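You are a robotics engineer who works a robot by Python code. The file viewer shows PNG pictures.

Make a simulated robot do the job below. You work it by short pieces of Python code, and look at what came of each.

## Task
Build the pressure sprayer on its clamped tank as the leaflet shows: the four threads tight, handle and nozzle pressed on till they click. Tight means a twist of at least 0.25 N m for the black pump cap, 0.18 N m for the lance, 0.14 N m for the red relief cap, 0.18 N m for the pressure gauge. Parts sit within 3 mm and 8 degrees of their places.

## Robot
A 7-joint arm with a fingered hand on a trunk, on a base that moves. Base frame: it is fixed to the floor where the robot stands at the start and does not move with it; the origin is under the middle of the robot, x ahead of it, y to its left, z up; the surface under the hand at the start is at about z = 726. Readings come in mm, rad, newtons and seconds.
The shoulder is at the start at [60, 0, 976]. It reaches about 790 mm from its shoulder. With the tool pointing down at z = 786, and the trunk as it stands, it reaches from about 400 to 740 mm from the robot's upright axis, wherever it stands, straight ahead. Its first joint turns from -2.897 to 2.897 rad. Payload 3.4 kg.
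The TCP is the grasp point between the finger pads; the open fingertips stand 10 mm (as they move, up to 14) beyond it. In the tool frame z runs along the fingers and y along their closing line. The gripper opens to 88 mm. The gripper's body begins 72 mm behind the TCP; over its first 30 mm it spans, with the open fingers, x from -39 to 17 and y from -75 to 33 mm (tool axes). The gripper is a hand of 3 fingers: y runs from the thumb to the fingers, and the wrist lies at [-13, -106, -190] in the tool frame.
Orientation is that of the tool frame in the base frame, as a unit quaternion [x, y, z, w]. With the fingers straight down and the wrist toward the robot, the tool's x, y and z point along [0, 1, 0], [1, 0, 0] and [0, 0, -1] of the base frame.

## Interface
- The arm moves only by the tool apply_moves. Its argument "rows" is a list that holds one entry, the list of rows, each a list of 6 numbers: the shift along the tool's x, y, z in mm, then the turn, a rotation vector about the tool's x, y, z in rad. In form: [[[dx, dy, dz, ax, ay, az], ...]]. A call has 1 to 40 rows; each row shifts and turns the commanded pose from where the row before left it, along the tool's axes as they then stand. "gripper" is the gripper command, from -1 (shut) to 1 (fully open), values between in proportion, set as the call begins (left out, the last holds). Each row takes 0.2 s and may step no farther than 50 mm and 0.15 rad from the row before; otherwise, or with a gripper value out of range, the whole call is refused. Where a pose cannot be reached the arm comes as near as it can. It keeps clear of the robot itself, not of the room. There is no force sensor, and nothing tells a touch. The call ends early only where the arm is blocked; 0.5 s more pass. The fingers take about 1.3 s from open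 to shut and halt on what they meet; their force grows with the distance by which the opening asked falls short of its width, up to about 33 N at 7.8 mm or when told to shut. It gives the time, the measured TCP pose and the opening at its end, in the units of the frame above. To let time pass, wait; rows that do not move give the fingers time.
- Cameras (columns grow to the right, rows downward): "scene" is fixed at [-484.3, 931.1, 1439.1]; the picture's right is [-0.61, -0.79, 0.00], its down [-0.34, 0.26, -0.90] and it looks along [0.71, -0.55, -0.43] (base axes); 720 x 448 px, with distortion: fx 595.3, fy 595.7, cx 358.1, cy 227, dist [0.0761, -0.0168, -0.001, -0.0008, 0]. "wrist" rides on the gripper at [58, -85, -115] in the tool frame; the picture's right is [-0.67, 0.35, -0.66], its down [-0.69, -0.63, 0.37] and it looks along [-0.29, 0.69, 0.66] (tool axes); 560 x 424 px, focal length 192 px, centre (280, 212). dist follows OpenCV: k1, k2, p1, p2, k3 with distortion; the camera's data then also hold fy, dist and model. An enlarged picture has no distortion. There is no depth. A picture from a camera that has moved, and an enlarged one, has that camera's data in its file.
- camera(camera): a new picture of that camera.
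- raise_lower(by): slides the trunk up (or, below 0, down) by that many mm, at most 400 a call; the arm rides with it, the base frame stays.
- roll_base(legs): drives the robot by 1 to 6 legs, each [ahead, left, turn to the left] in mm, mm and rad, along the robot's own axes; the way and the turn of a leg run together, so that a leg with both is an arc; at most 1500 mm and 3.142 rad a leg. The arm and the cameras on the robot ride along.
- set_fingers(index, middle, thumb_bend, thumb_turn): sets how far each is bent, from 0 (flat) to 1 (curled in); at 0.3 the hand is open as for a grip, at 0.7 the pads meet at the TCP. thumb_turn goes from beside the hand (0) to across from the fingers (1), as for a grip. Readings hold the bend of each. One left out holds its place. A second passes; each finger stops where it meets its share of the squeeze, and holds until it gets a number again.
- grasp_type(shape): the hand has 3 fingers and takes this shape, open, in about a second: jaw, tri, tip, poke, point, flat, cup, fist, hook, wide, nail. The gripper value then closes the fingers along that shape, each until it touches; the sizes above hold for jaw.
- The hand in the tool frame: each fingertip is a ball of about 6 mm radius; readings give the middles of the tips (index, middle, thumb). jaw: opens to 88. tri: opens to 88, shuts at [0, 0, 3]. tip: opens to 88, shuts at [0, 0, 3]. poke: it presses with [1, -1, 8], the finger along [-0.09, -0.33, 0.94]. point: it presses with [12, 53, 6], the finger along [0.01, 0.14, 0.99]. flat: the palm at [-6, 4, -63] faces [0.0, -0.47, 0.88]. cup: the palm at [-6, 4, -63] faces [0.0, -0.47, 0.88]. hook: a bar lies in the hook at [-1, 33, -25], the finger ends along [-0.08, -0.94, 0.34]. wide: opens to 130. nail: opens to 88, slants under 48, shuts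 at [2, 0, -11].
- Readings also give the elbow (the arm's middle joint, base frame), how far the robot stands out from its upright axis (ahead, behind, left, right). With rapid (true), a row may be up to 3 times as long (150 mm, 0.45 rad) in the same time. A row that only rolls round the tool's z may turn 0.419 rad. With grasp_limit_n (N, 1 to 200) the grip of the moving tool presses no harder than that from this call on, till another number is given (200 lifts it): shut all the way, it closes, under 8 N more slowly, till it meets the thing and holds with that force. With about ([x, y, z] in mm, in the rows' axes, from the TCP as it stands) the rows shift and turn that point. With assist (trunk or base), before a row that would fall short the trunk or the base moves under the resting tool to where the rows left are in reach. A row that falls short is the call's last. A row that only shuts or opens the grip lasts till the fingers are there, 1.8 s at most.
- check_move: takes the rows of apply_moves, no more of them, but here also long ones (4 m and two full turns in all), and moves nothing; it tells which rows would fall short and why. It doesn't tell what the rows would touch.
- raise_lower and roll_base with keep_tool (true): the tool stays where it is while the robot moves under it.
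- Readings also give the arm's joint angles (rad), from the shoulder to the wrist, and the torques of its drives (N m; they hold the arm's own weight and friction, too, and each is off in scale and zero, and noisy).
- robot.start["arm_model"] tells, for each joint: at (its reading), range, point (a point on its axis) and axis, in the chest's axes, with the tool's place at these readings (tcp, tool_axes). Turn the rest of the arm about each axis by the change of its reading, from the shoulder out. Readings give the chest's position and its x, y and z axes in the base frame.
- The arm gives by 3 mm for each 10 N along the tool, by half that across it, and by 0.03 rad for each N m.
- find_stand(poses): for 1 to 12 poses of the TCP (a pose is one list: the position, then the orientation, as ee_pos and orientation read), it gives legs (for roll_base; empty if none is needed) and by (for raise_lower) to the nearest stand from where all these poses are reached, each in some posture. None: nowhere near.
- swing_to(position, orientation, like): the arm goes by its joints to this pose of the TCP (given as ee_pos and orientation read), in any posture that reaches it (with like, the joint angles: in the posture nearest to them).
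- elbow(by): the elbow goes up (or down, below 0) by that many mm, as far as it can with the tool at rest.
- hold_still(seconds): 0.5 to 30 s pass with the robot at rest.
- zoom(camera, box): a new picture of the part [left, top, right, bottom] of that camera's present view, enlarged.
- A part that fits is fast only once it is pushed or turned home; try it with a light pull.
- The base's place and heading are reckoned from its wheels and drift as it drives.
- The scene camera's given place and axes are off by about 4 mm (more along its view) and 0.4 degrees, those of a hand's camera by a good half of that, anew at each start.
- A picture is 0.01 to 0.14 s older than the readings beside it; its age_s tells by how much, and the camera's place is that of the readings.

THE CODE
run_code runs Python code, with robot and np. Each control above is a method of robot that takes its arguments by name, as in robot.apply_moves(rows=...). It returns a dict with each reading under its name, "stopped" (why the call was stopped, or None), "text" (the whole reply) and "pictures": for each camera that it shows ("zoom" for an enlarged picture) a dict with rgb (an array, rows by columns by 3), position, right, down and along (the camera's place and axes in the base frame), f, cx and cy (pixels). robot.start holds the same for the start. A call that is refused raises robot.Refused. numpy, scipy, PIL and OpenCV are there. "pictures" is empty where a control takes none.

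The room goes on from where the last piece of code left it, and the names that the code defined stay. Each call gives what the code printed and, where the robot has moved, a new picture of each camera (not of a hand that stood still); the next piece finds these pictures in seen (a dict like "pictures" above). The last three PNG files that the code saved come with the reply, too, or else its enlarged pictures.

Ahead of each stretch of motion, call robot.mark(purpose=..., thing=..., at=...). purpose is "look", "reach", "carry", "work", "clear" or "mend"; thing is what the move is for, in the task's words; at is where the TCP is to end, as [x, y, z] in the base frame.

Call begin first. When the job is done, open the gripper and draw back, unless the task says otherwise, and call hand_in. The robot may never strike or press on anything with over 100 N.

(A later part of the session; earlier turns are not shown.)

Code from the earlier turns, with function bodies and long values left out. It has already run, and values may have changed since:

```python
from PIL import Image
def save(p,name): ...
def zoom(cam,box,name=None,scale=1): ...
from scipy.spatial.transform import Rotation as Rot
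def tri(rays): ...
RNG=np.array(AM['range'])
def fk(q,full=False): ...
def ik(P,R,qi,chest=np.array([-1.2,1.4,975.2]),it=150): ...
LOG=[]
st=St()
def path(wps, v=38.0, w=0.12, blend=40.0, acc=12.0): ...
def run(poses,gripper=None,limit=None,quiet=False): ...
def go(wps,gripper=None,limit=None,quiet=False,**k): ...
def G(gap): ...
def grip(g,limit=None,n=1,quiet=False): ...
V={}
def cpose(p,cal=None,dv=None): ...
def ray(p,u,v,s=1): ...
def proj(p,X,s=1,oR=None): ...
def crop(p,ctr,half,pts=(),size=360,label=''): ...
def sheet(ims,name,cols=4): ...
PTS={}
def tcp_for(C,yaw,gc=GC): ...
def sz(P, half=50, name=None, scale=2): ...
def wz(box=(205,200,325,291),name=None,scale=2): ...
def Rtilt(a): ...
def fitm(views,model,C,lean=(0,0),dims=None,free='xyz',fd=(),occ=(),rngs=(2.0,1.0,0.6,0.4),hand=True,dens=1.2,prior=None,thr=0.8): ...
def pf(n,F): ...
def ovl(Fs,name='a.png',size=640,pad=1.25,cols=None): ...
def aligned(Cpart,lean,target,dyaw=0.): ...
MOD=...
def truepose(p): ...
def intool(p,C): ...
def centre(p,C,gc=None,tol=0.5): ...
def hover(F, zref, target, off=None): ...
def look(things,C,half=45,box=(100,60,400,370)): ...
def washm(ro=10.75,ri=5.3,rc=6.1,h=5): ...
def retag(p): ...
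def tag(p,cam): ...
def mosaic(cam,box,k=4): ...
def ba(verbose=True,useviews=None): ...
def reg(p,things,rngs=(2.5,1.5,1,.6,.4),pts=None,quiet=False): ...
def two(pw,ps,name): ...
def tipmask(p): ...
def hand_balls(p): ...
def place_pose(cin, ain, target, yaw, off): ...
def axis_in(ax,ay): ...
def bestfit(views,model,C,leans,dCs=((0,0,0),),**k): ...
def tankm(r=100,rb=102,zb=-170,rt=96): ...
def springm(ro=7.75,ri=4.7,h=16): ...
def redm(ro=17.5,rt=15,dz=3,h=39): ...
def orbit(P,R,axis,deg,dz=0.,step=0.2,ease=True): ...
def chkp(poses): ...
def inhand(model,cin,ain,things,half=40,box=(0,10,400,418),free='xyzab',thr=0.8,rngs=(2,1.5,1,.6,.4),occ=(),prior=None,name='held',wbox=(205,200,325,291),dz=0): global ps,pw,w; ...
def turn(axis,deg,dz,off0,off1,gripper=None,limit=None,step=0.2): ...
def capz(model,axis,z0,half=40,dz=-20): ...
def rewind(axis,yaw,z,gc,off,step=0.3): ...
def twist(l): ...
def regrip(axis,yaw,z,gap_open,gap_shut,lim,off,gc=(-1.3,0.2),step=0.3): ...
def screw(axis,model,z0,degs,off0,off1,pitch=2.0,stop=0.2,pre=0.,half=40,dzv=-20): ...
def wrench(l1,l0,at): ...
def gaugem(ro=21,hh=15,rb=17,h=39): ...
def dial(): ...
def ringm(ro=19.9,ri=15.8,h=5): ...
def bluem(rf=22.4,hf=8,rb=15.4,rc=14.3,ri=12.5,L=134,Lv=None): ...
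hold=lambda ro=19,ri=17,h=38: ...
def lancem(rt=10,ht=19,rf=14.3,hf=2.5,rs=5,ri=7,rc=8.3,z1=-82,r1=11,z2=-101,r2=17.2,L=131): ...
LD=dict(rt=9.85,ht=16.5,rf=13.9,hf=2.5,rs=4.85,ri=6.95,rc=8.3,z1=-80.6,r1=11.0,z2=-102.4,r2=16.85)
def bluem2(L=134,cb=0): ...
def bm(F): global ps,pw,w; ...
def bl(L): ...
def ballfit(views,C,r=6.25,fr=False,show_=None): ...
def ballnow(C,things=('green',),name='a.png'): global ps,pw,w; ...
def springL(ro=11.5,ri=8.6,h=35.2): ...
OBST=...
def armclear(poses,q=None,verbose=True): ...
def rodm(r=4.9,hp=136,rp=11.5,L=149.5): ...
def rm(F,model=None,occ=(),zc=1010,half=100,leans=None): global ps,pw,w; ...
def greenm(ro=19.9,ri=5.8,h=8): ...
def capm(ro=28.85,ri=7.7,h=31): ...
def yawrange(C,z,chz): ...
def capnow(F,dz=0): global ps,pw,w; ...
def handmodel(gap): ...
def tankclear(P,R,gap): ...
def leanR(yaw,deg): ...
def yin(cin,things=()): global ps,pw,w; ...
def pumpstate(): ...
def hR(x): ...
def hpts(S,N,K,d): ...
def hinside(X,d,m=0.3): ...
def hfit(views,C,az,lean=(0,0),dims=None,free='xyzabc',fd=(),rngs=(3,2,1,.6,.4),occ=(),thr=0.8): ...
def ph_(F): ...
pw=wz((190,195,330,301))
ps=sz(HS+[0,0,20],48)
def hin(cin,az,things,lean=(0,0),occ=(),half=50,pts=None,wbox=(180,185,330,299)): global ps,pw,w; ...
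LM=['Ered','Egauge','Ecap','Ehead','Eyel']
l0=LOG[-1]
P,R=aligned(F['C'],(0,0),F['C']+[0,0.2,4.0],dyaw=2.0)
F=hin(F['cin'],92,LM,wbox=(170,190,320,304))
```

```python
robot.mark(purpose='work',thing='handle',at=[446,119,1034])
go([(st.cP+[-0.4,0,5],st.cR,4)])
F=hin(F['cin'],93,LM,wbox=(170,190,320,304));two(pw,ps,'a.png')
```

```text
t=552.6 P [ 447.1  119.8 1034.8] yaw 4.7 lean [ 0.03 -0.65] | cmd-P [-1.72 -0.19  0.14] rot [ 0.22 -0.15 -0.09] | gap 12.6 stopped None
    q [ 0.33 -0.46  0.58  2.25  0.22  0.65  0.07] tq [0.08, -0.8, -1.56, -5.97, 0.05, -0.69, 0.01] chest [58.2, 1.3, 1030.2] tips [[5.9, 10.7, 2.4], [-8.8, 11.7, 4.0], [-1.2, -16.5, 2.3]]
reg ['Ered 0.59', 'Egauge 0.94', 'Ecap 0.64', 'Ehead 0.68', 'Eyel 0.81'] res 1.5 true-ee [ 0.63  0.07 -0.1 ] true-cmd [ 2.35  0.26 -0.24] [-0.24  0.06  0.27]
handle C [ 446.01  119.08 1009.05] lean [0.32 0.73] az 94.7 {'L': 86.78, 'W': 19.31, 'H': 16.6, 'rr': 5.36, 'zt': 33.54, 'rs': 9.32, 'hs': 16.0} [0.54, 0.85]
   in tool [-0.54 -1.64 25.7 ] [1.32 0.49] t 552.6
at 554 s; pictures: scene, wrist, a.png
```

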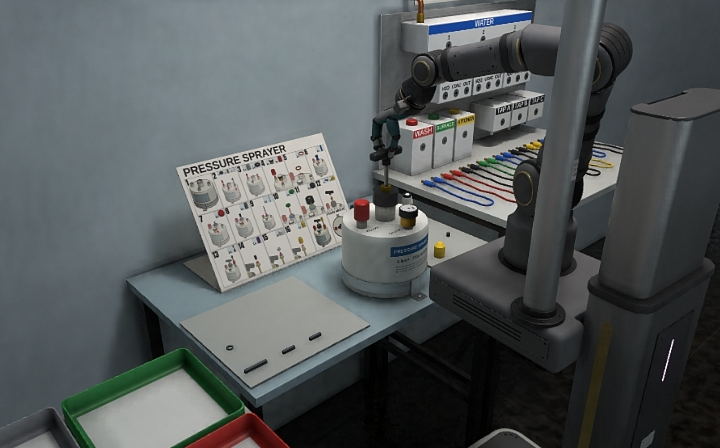

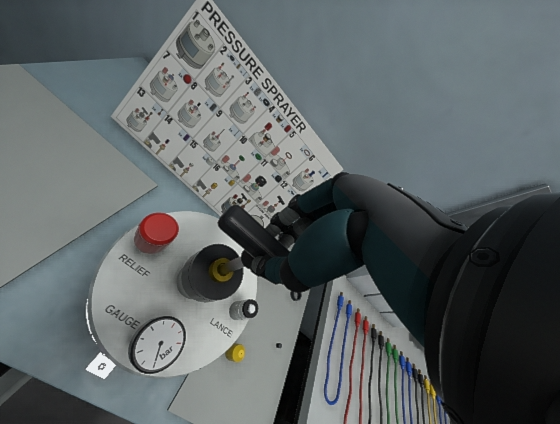

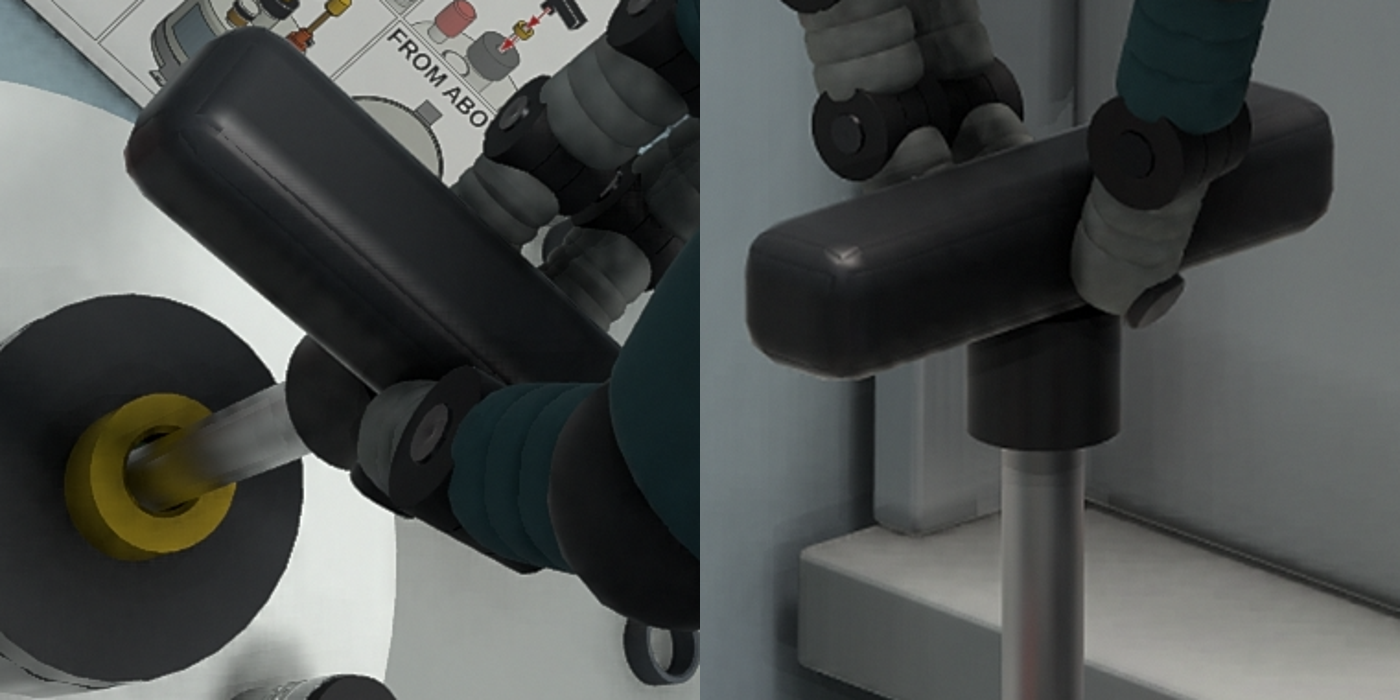

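```python
robot.mark(purpose='work',thing='handle',at=[446.5,119.5,1011])
P,R=aligned(F['C'],(0,0),[445.7,119.1,985.2],dyaw=-0.8)
go([(P+[0,0,5],R,7),(P,R,2.5)],blend=0)
print(wrench(LOG[-1],l0,st.P)[0])
F=hin(F['cin'],93,LM,wbox=(170,190,320,304));two(pw,ps,'a.png')
pl=sz([625,-39,790],75);save(pl,'b.png')
```

```text
t=555.2 P [ 447.8  119.5 1012.2] yaw 4.3 lean [ 0.2  -0.97] | cmd-P [-2.72  0.14 -1.12] rot [-0.1  -0.33 -0.49] | gap 12.8 stopped None
    q [ 0.33 -0.44  0.6   2.31  0.22  0.57  0.09] tq [-0.14, -0.54, -1.12, -4.93, 0.11, -0.5, 0.05] chest [58.0, 1.2, 1030.2] tips [[5.9, 10.7, 2.4], [-9.0, 12.0, 2.8], [-0.7, -15.3, 1.6]]
[-3.21 -0.15 -0.31  0.12 -0.35 -0.  ]
reg ['Ered 0.55', 'Egauge 0.91', 'Ecap 0.51', 'Ehead 0.70', 'Eyel 0.81'] res 1.8 true-ee [-0.21 -0.33 -1.27] true-cmd [ 2.51 -0.47 -0.15] [0.03 0.31 0.57]
handle C [445.41 118.97 985.88] lean [0.27 0.54] az 94.5 {'L': 86.78, 'W': 19.31, 'H': 16.6, 'rr': 5.36, 'zt': 33.54, 'rs': 9.32, 'hs': 16.0} [0.73, 0.89]
   in tool [-0.43 -2.13 25.05] [1.43 0.2 ] t 555.2
at 555 s; pictures: scene, wrist, a.png, b.png
```

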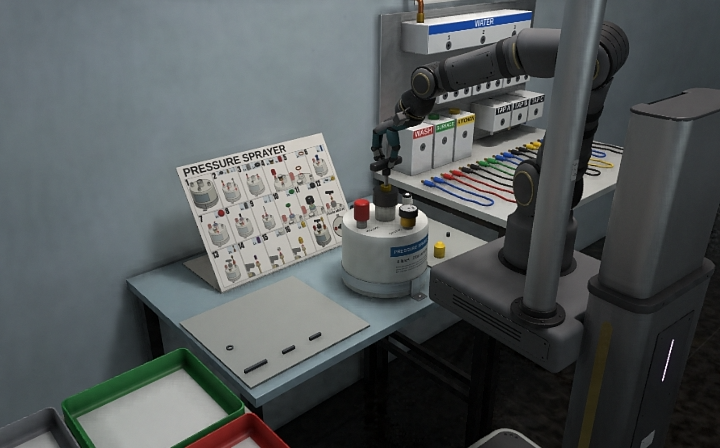

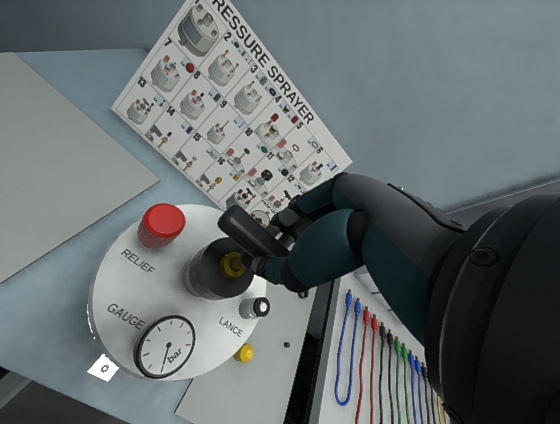

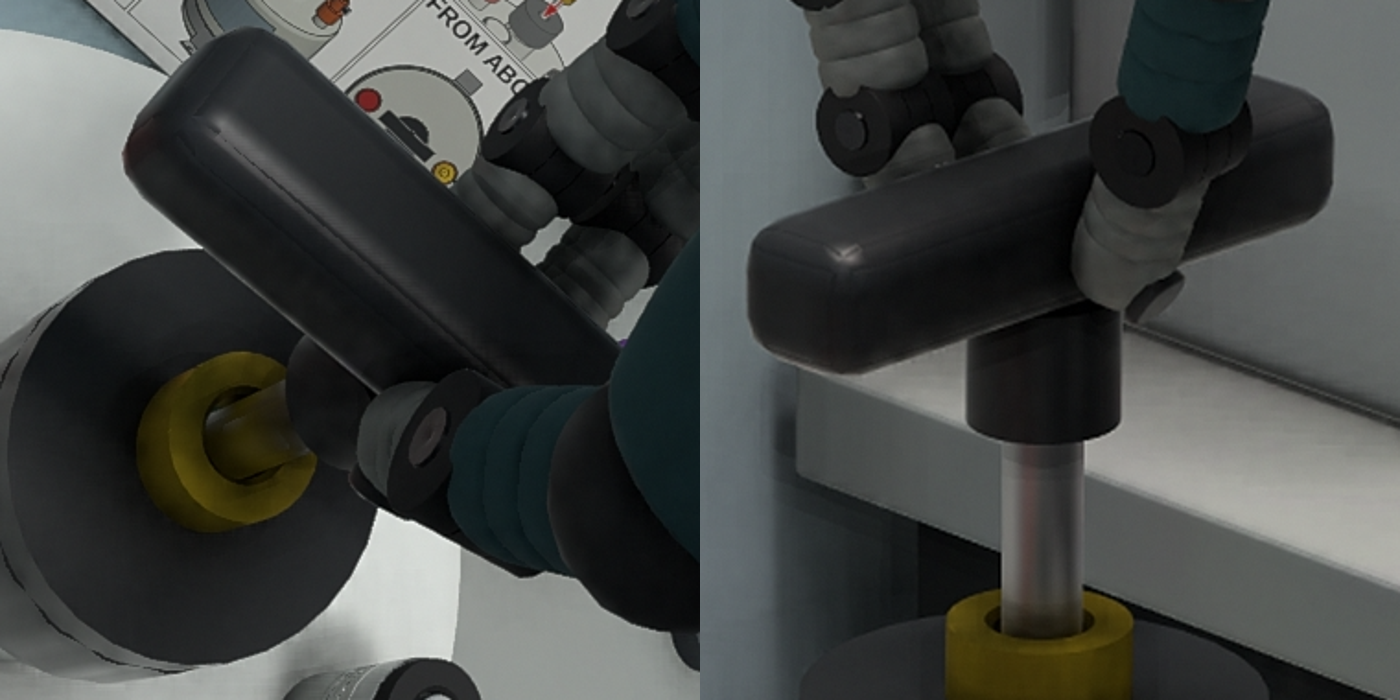

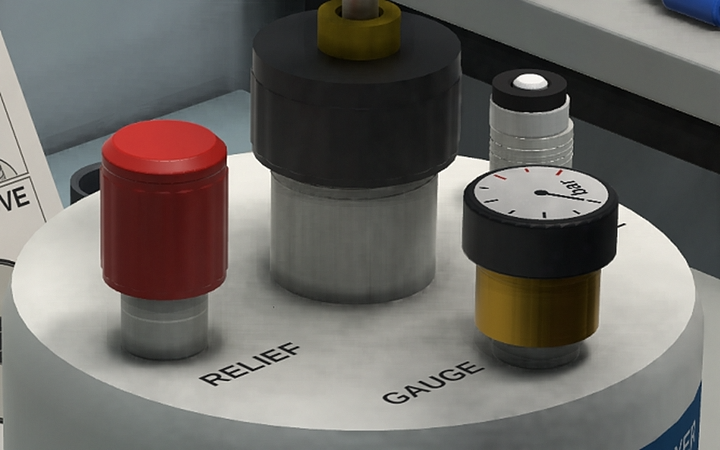

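```python
ims=[]
for k,p in V.items():
    if p.get('cam')!='wrist': continue
    try:
        uv=proj(p,np.array([625.2,-39.3,792.]));u2=proj(p,np.array([625.2,-39.3,857.4]));H_,W_=p['rgb'].shape[:2]
    except Exception as e: print(k,e);continue
    print(k,uv,u2,p['rgb'].shape,'dv' in p,cpose(p)[0])
for k in ['w11','w12','w13','w14']:
    p=V[k];uv=proj(p,np.array([625.2,-39.3,792.]));u2=proj(p,np.array([625.2,-39.3,857.4]));ims.append(crop(p,uv,max(60,np.linalg.norm(uv-u2)*1.5),(),600))
sheet(ims,'a.png',2)
for k in ['sL','sL2']: print(k,V[k]['rgb'].shape)
save(V['sL2'],'b.png')
```

```text
w1 [593.13 803.33] [625.55 745.46] (1648, 1104, 3) True [ 457.04 -102.7  1194.75]
w2 [-180.25 1648.5 ] [-479.89 1883.82] (1648, 1648, 3) True [ 693.22  -66.32 1055.38]
w0a [138.64 232.87] [175.24 178.11] (424, 560, 3) True [ 397.69 -102.25 1195.2 ]
w0b [390.9  -96.52] [ 420.96 -141.5 ] (424, 560, 3) True [ 397.69 -102.25 1195.2 ]
w3 [-222.77 1256.49] [-652.2  1573.95] (1256, 1648, 3) False [ 684.42  -65.85 1018.02]
w4 [ 986.16 1266.48] [1055.75 1270.16] (1648, 1648, 3) True [ 356.39   13.43 1222.32]
w5 [1228.34 1280.01] [1369.67 1289.26] (1648, 1648, 3) True [ 352.81   16.42 1035.82]
w6 [2980.68 4095.07] [4459.68 5712.88] (1648, 1648, 3) True [229.78 409.31 867.52]
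w7 [ 5419.03 11231.29] [-17159.28 -34289.94] (1456, 1648, 3) True [370.35 388.04 860.57]
w8 [10897.88 22638.85] [ -5725.43 -11467.78] (1456, 1648, 3) True [372.79 389.87 836.31]
w9 [  269.74 -3166.92] [  295.72 -1980.64] (1456, 1648, 3) True [359.47 457.24 837.39]
w10 [1672.99 1044.46] [1845.34 1028.99] (1648, 1648, 3) True [305.93 316.99 874.91]
w11 [1266.35 1417.43] [1413.61 1450.46] (1648, 1648, 3) True [ 349.28   97.07 1048.05]
w12 [ 369.04 1644.95] [ 377.18 1882.62] (1648, 1648, 3) True [656.05  11.81 992.73]
w13 [596.41 728.1 ] [661.42 591.  ] (1648, 1648, 3) True [ 535.83 -114.07 1008.32]
w14 [1022.27  288.73] [1209.67   24.91] (1648, 1648, 3) True [ 417.23 -105.32  890.04]
sL (874, 1421, 3)
sL2 (874, 1421, 3)
at 555 s; pictures: a.png, b.png
```

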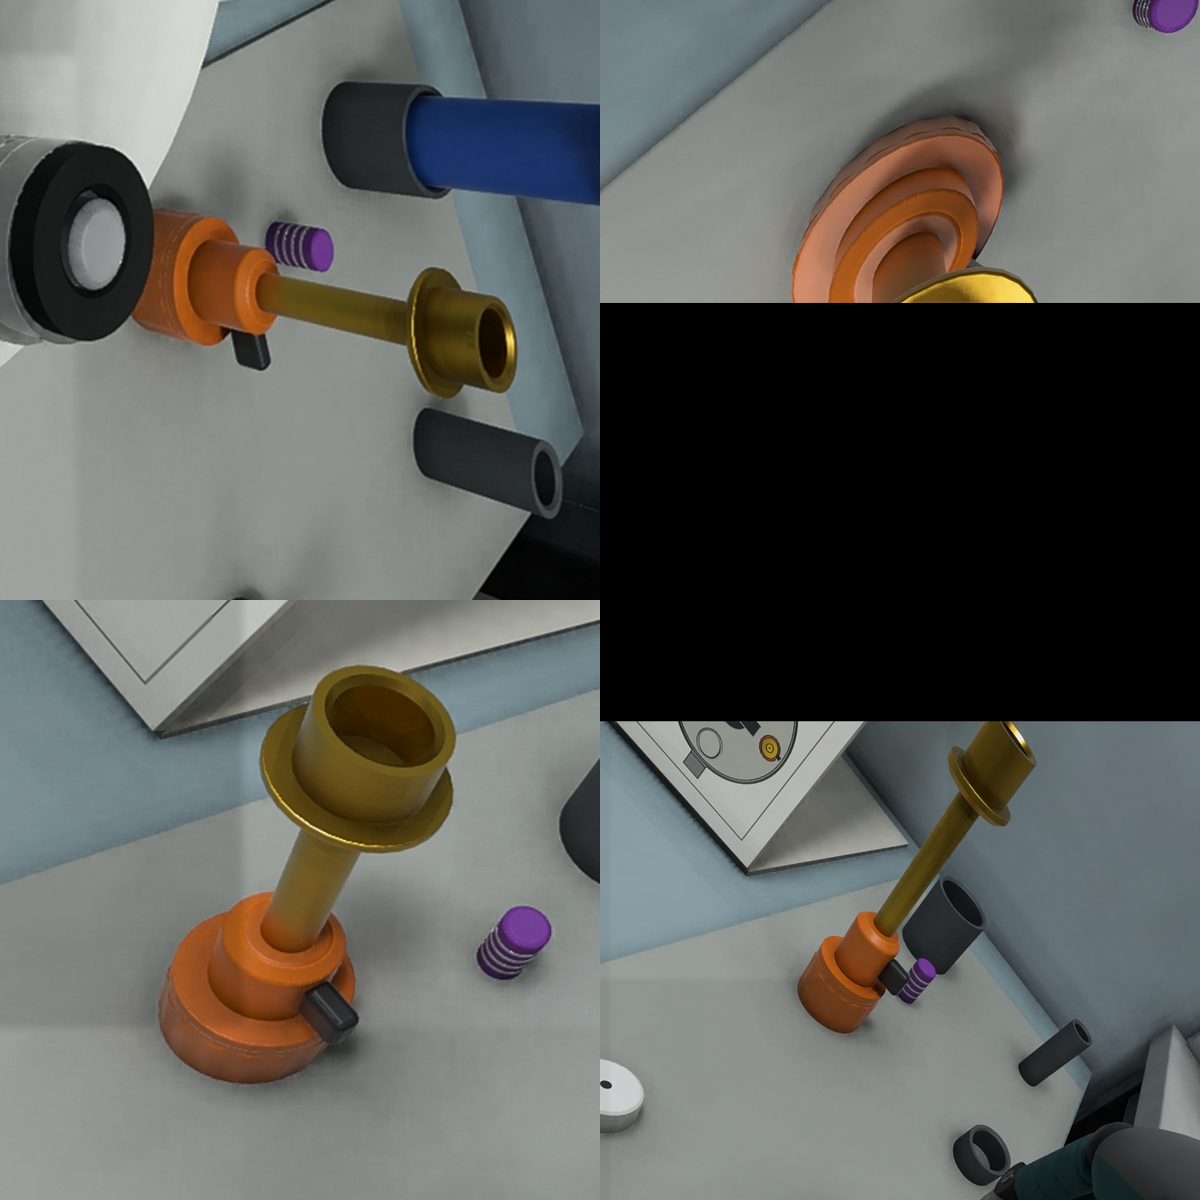

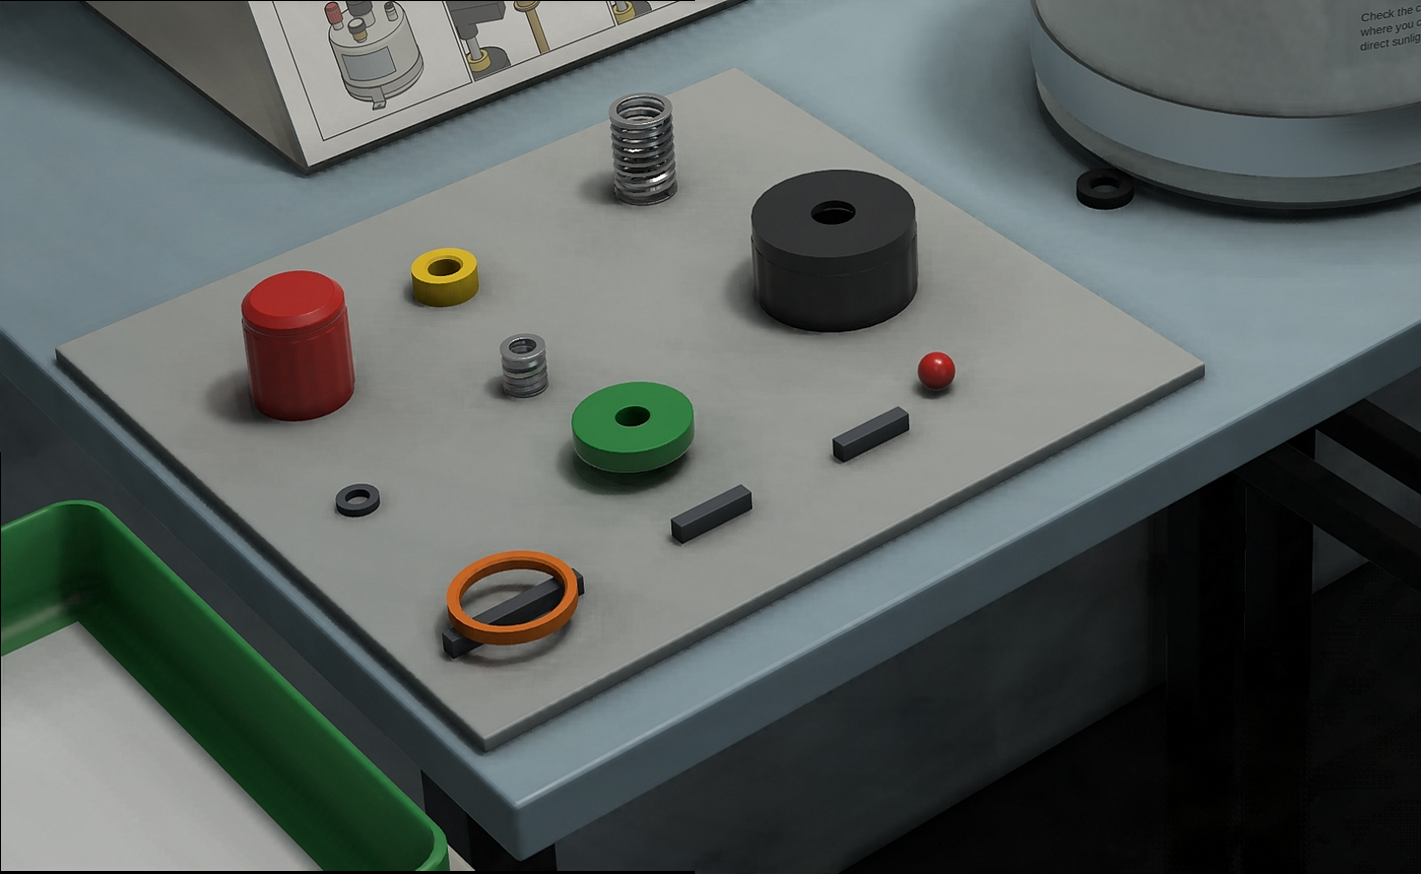

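```python
p1=zoom('scene',[215,232,295,288],None,2);p2=zoom('scene',[280,195,350,265],None,2)
a=wz((110,95,200,165));b=wz((160,135,270,218))
sheet([Image.fromarray(x['rgb']).resize((840,600),Image.BICUBIC) for x in (p1,p2,a,b)],'a.png',2)
ims=[]
for k in ['w11','w13','w14']:
    p=V[k];uv=proj(p,np.array([622,-58,768.]));print(k,uv);ims.append(crop(p,np.round(uv),50,(),600,k))
sheet(ims,'b.png',3)
```

```text
w11 [1226.76 1464.37]
w13 [608.45 824.03]
w14 [1012.38  418.6 ]
at 555 s; pictures: a.png, b.png
```

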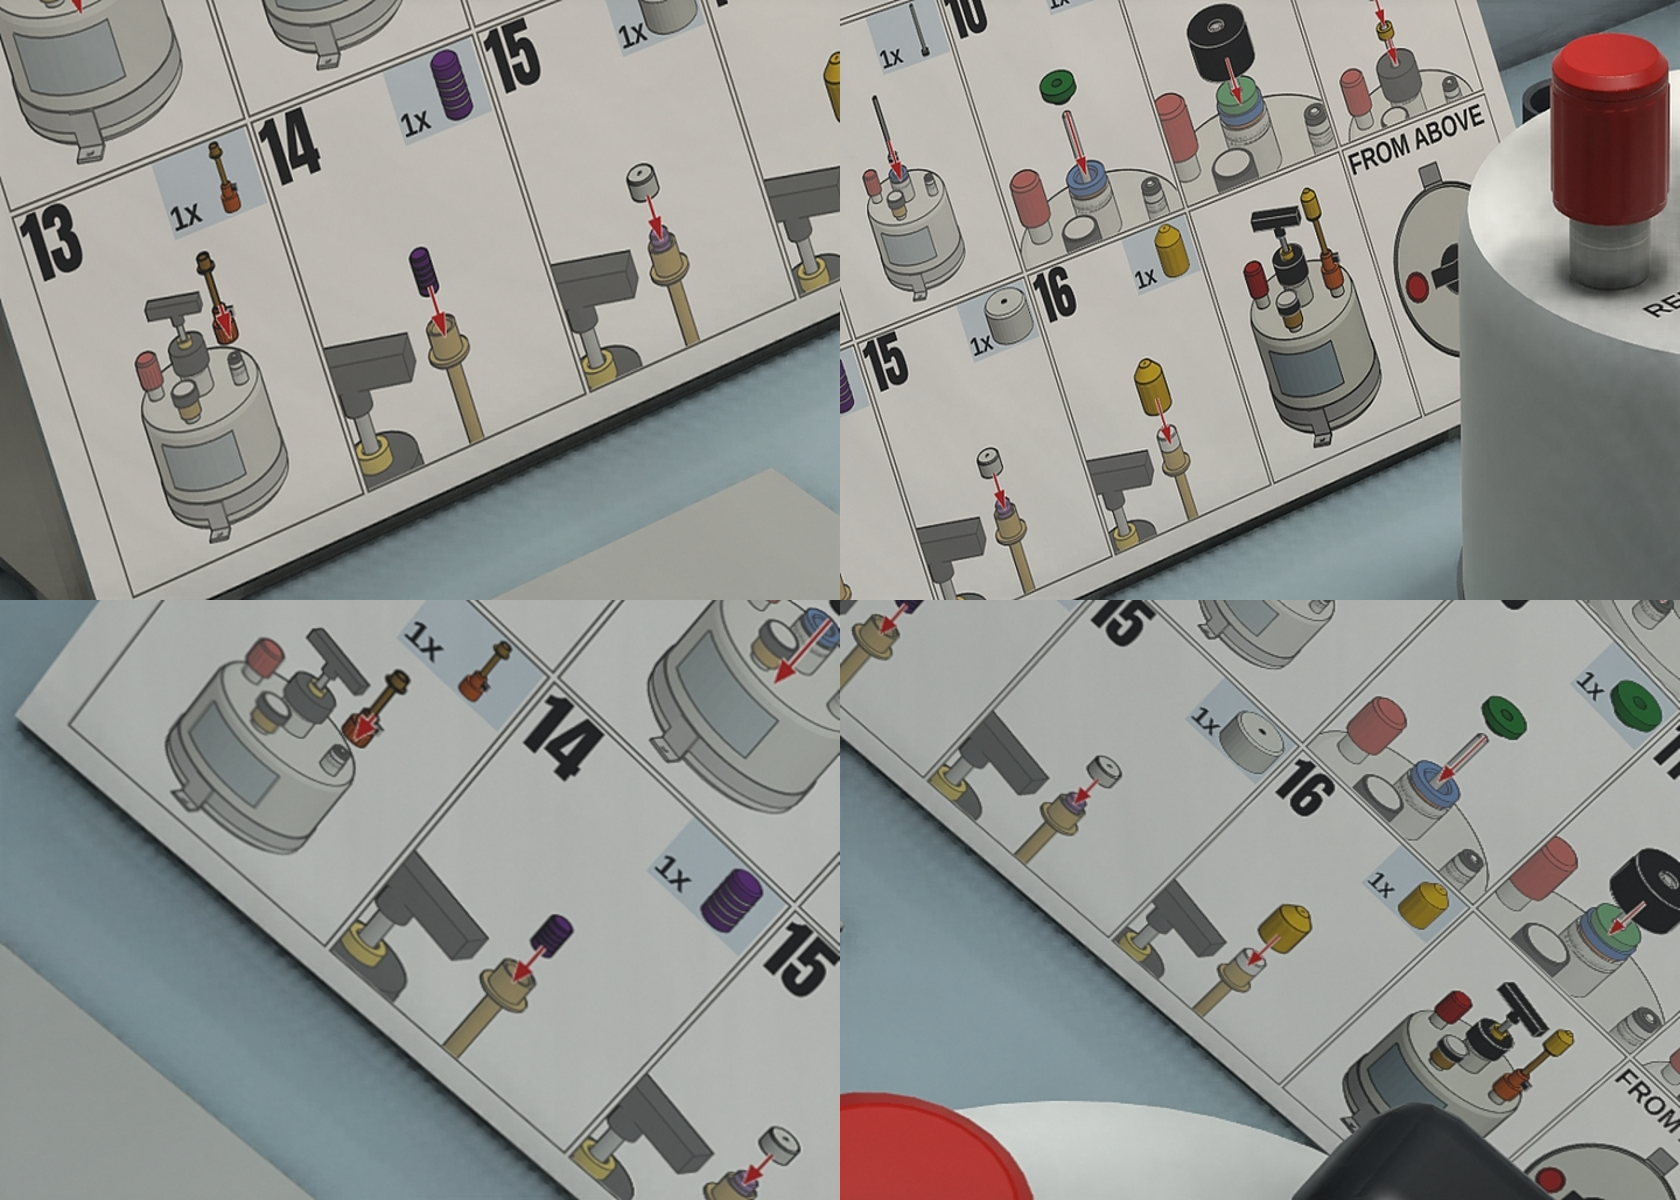

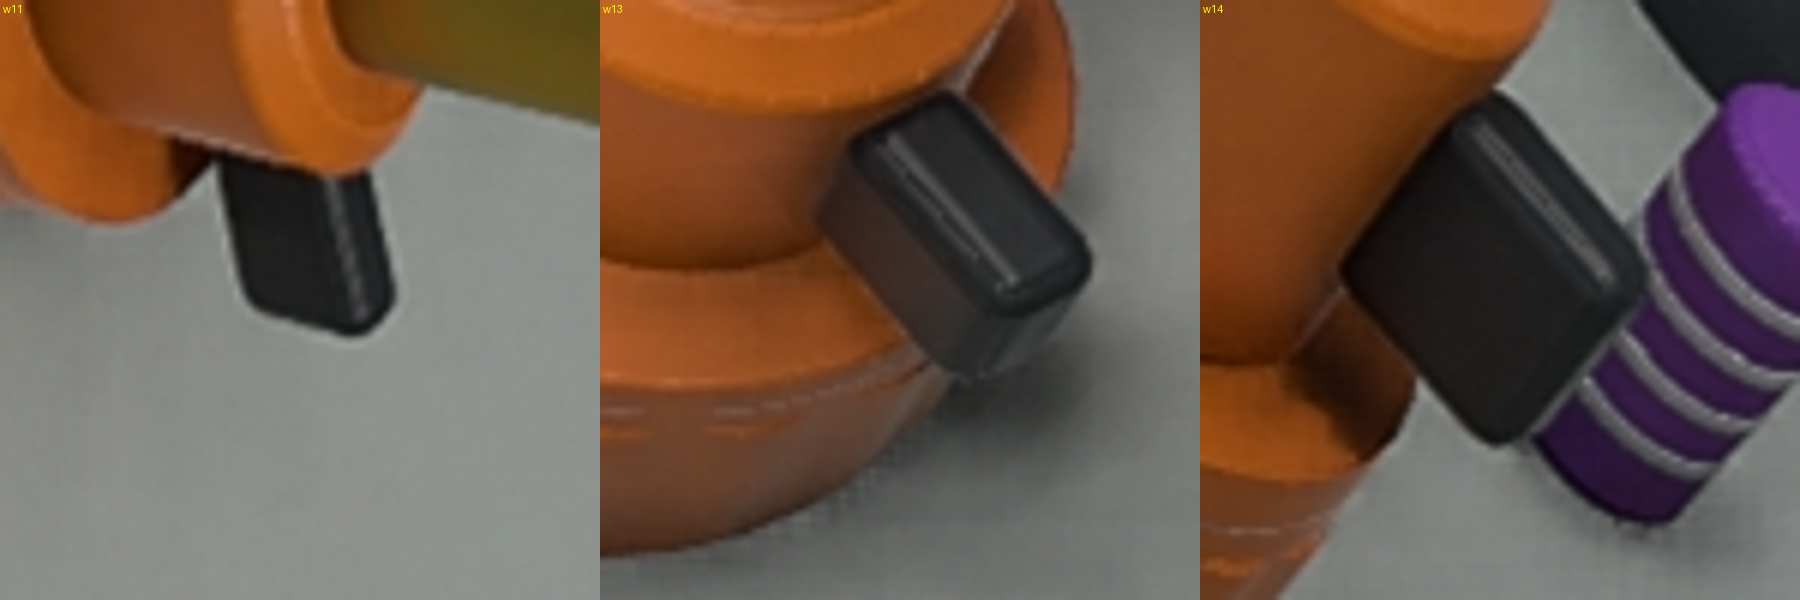

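```python
obs={'w11':((1227,1464),(372,308)),'w13':((608,824),(447,275)),'w14':((1012,419),(422,272))}
rays=[ray(V[k],c[0]-50+u[0]/6-.5,c[1]-50+u[1]/6-.5) for k,(c,u) in obs.items()]
X,res=tri(rays);print(X,res)
Fl=fitm([V['w11'],V['w13'],V['w14']],lancem,PTS['lance'],dims=dict(LD,L=130.4),free='xyz',fd=('L',),hand=False);pf('lance',Fl)
d=X-Fl['C'];print(d,np.hypot(*d[:2]),np.degrees(np.arctan2(d[1],d[0])))
def trig(C,az,Rm=np.eye(3),r0=11,r1=24.3,w=3,zt=-84.5,zb=-98.5):
    e=[];c=[(r,s*w,z) for r in (r0,r1) for s in (-1,1) for z in (zb,zt)];c=np.array(c,float)
    for i in range(8):
        for j in range(i):
            if (c[i]!=c[j]).sum()==1: e.append(c[i]+(c[j]-c[i])*np.linspace(0,1,14)[:,None])
    e=np.concatenate(e);return C+e@Rot.from_euler('z',az,degrees=True).as_matrix().T@Rm.T
az0=np.degrees(np.arctan2(d[1],d[0]))
ims=[crop(V[k],c,50,[proj(V[k],trig(Fl['C'],az0))],600,k) for k,(c,u) in obs.items()];sheet(ims,'a.png',3)
ovl([Fl],'b.png')
```

```text
[626.99 -59.9  770.33] [0.5111871418817274, 0.13973033844525745, 0.5093592405317175]
lance C [625.43 -39.21 856.99] lean [0. 0.] {'rt': 9.85, 'ht': 16.5, 'rf': 13.9, 'hf': 2.5, 'rs': 4.85, 'ri': 6.95, 'rc': 8.3, 'z1': -80.6, 'r1': 11.0, 'z2': -102.4, 'r2': 16.85, 'L': 129.46} inl [0.65, 0.63, 0.35]
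[  1.56 -20.69 -86.66] 20.74407524642682 -85.69220758811245
at 555 s; pictures: a.png, b.png
```

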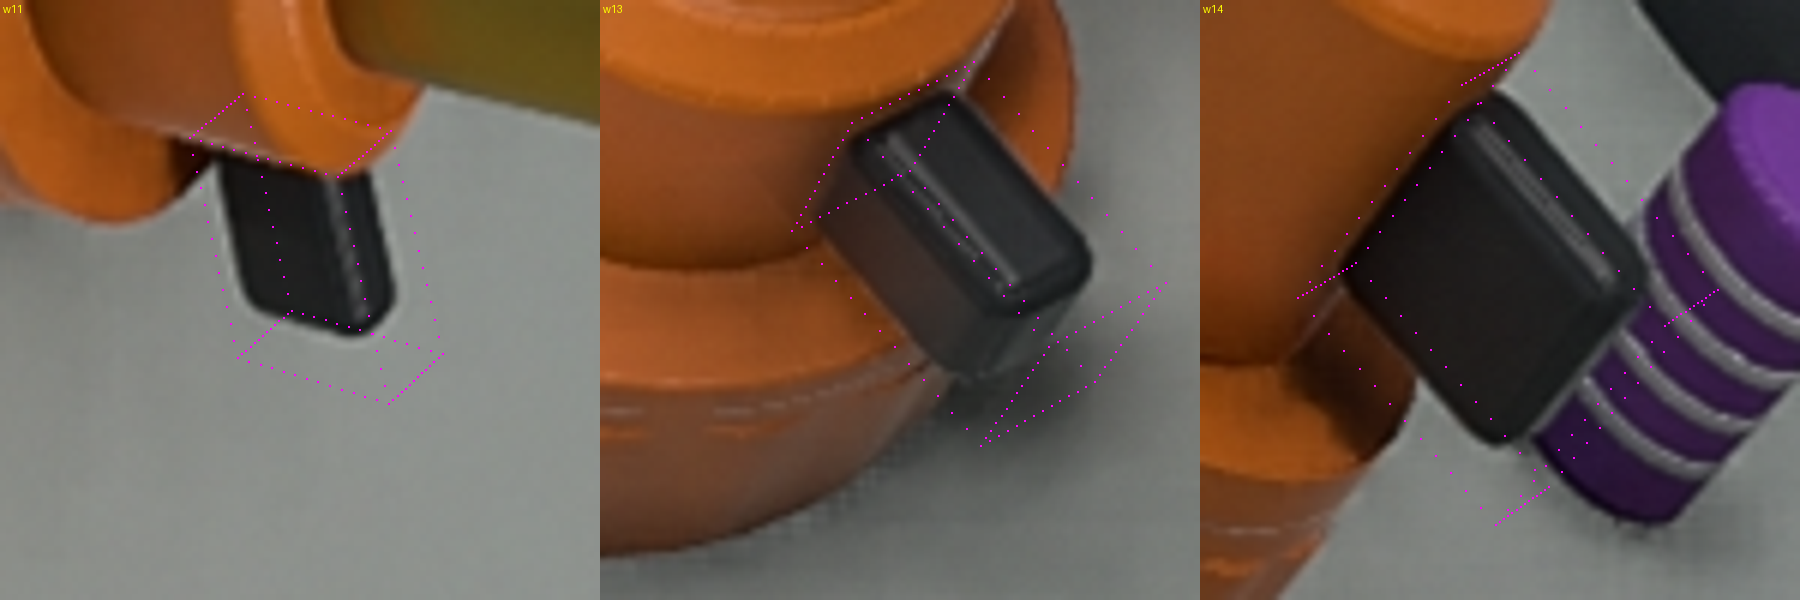

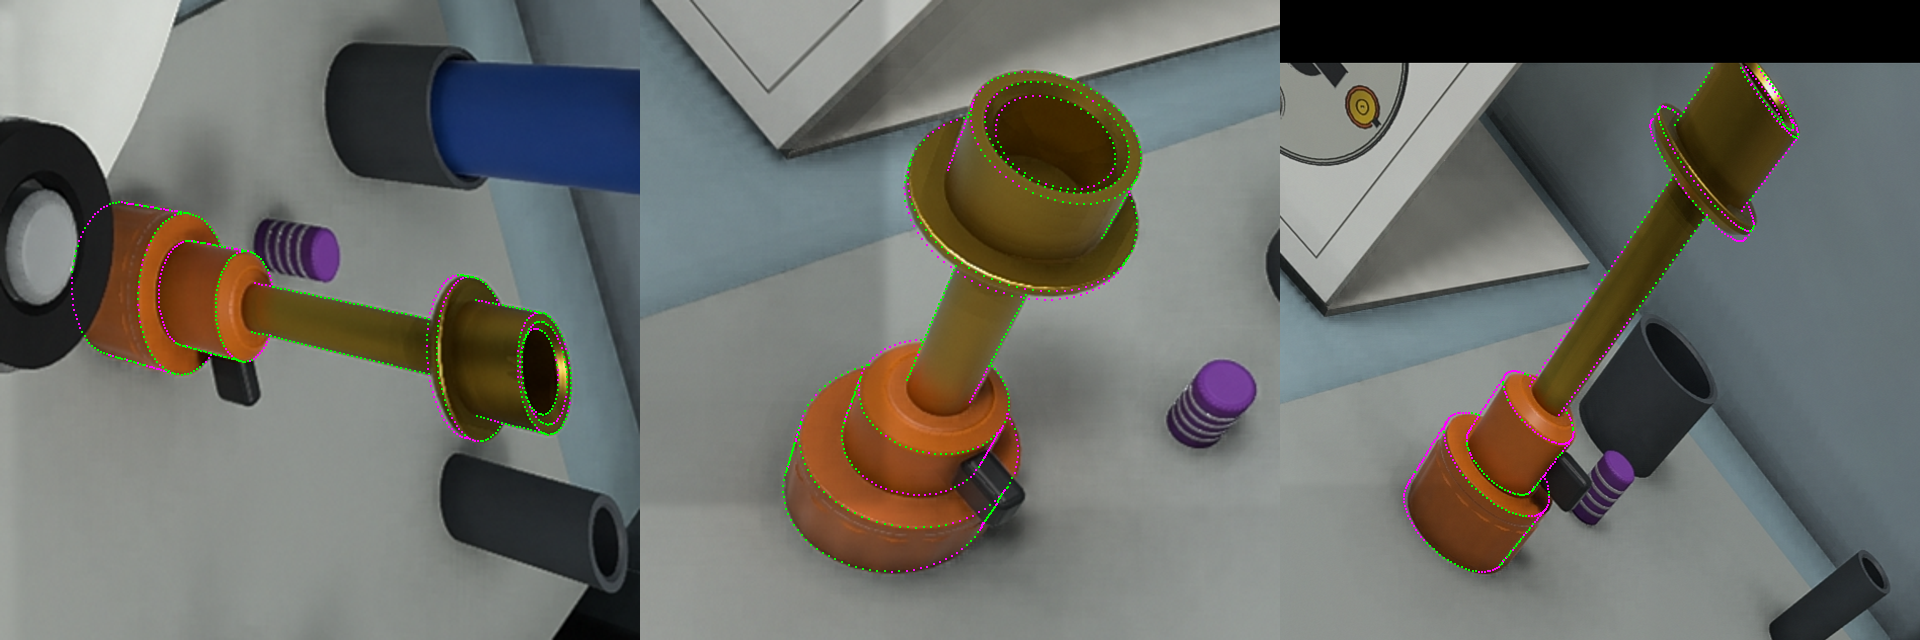

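```python
print(RNG)
PTS['lance']=np.array([625.35,-39.25,857.1]);LD['L']=130.0;MOD['lance']=lancem(**LD)
OBST['handleA']=(445.6,119.1,11,1019.5);OBST['handleB']=(447.9,85.5,11,1019.5);OBST['handleC']=(443.3,152.7,11,1019.5);OBST.pop('rod',None)
gc=np.array([-1.5,0.6,3])
for yw in (70,90):
    Pg=tcp_for(PTS['lance']-[0,0,9],yw,gc)-[1.7,0.3,0.3]
    wps=[(st.cP+[0,0,34],st.cR,14),(Pg+[-25,20,110],yw-15),(Pg+[0,0,45],yw),(Pg+[0,0,18],yw,12)]
    ps_=path(wps,blend=[12,50,15]);print(yw,Pg,len(ps_));chkp(ps_);armclear(ps_)
    q=st.q.copy();ch=np.array(st.r['chest position'])
    for p,r in ps_: q,e1,e2=ik(p,r,q,ch,it=40)
    print(fk(q,True)[2]+ch)
```

```text
[[-2.86  2.86]
 [-1.47  2.06]
 [-2.57  2.57]
 [ 0.03  2.57]
 [-2.86  2.86]
 [-2.01  2.01]
 [-3.    3.  ]]
70 [622.04 -39.6  850.8 ] 17
every row is in reach

{'red': (139, 0, 19), 'gauge': (141, 0, 19), 'pump': (118, 0, 19), 'lanceport': (134, 7, 19), 'tank': (129, 16, 18), 'lance': (62, 16, 19), 'handleA': (51, 0, 19), 'handleB': (50, 5, 19), 'handleC': (57, 0, 19)} q [ 0.45  0.84  0.25  1.27  0.53  1.07 -1.77]
[[ 118.3     0.9   877.  ]
 [ 118.41    0.89 1030.5 ]
 [ 170.55  -24.53 1082.85]
 [ 315.78  -85.93 1180.4 ]
 [ 416.09 -111.15 1161.28]
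 [ 597.69 -143.5  1058.57]
 [ 612.1  -103.94 1002.68]]
90 [622.15 -40.15 850.8 ] 20
every row is in reach

{'red': (139, 0, 19), 'gauge': (141, 0, 19), 'pump': (118, 0, 19), 'lanceport': (136, 9, 19), 'tank': (125, 19, 18), 'lance': (62, 19, 19), 'handleA': (51, 0, 19), 'handleB': (51, 6, 19), 'handleC': (57, 0, 19)} q [ 0.47  1.02  0.4   0.97  0.3   1.36 -1.89]
[[ 118.3     0.9   877.  ]
 [ 118.41    0.89 1030.5 ]
 [ 177.84  -29.52 1071.1 ]
 [ 337.    -96.26 1138.88]
 [ 439.01 -121.3  1133.56]
 [ 634.81 -146.11 1058.57]
 [ 634.82 -104.   1002.68]]
at 555 s; pictures: scene, wrist
```

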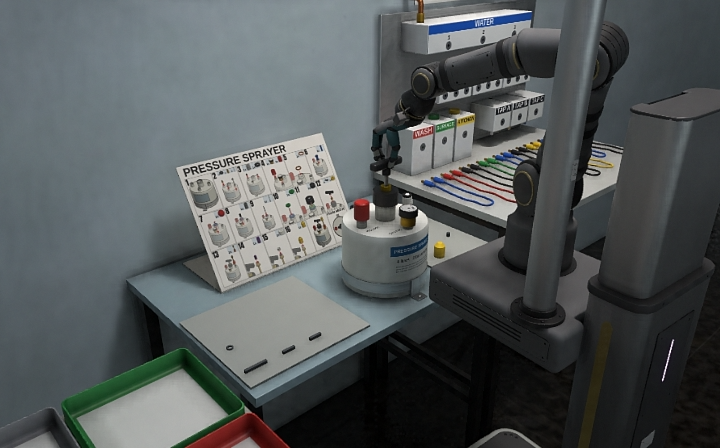

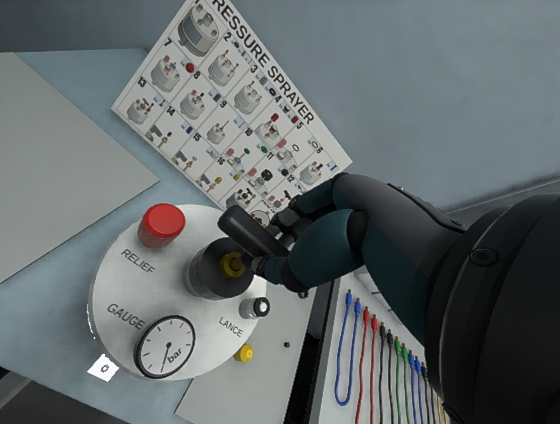

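```python
def fingerballs(gap):
    h=gap/2+6;B=[]
    for s in np.linspace(0,1,6):
        for x,sg in ((5,1),(-9.5,1),(0,-1)): B.append([x,sg*(h+12*s),3-21*s,6.3+3*s])
    for s in np.linspace(0,1,5):
        for x,sg in ((7,1),(-11,1),(0,-1)): B.append([x,sg*(h+12+3*s),-18-40*s,10])
    return np.array(B)
def tipclear(poses,gap,skip=()):
    B0=fingerballs(gap);worst={}
    pp=[(st.cP,st.cR)]+list(poses)
    for k in range(1,len(pp)):
        for s in (.25,.5,.75,1):
            p=pp[k-1][0]*(1-s)+pp[k][0]*s;r=pp[k][1] if s>.5 else pp[k-1][1];B=p+B0[:,:3]@r.T
            for n,(x,y,rr,z) in OBST.items():
                if n in skip: continue
                c=np.hypot(np.maximum(0,np.hypot(B[:,0]-x,B[:,1]-y)-rr),np.maximum(0,B[:,2]-z))-B0[:,3];i=c.argmin()
                if n not in worst or c[i]<worst[n][0]: worst[n]=(round(float(c[i]),1),k-1)
    print(worst)
yw=80
Pg=tcp_for(PTS['lance']-[0,0,9.5],yw,gc)-[1.7,0.3,0.3]
wps=[(st.cP+[0,0,36],st.cR,14),([530,45,1040],30),(Pg+[0,0,70],yw),(Pg+[0,0,19],yw,14)]
ps_=path(wps,blend=[10,50,30]);print(len(ps_));tipclear(ps_[3:],34);armclear(ps_)
robot.mark(purpose='clear',thing='handle',at=[446,119,1047])
grip(G(34),quiet=True)
robot.mark(purpose='reach',thing='lance',at=[float(x) for x in Pg])
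run(ps_)
w=mosaic('wrist',(0,10,400,418));save(w,'a.png')
ps=sz([445.5,119.1,985],55);Fh=hfit([ps],[445.5,119.1,986],94,free='xzc');ph_(Fh);save(ps,'b.png')
```

```text
20
{'red': (87.8, 0), 'gauge': (87.3, 0), 'pump': (60.5, 0), 'lanceport': (104.3, 0), 'tank': (105.2, 16), 'lance': (6.2, 16), 'handleA': (3.9, 0), 'handleB': (15.2, 2), 'handleC': (22.1, 0)}
{'red': (139, 0, 19), 'gauge': (141, 0, 19), 'pump': (118, 0, 19), 'lanceport': (155, 10, 19), 'tank': (127, 19, 18), 'lance': (63, 19, 19), 'handleA': (51, 0, 19), 'handleB': (57, 0, 19), 'handleC': (57, 0, 19)} q [ 0.52  0.94  0.41  1.13  0.34  1.2  -1.79]
 t=561.9 P [623.1 -39.1 869.1] yaw 80.1 lean [-0.02 -0.23] | cmd-P [-1.03 -0.78  0.2 ] rot [-0.23  0.02 -0.13] | gap 32.1 stopped None
    q [ 0.36  0.9   0.13  1.13  0.58  1.25 -1.9 ] tq [0.22, -8.69, 0.82, -4.69, 0.31, 0.12, 0.03] chest [60.2, 0.6, 1029.6] tips [[5.8, 22.2, 3.3], [-8.8, 22.7, 4.2], [0.8, -24.0, 3.3]]
handle C [443.51 119.1  986.33] lean [0. 0.] az 94.8 {'L': 86.78, 'W': 19.31, 'H': 16.6, 'rr': 5.36, 'zt': 33.54, 'rs': 9.32, 'hs': 16.0} [0.9]
at 562 s; pictures: scene, wrist, a.png, b.png
```

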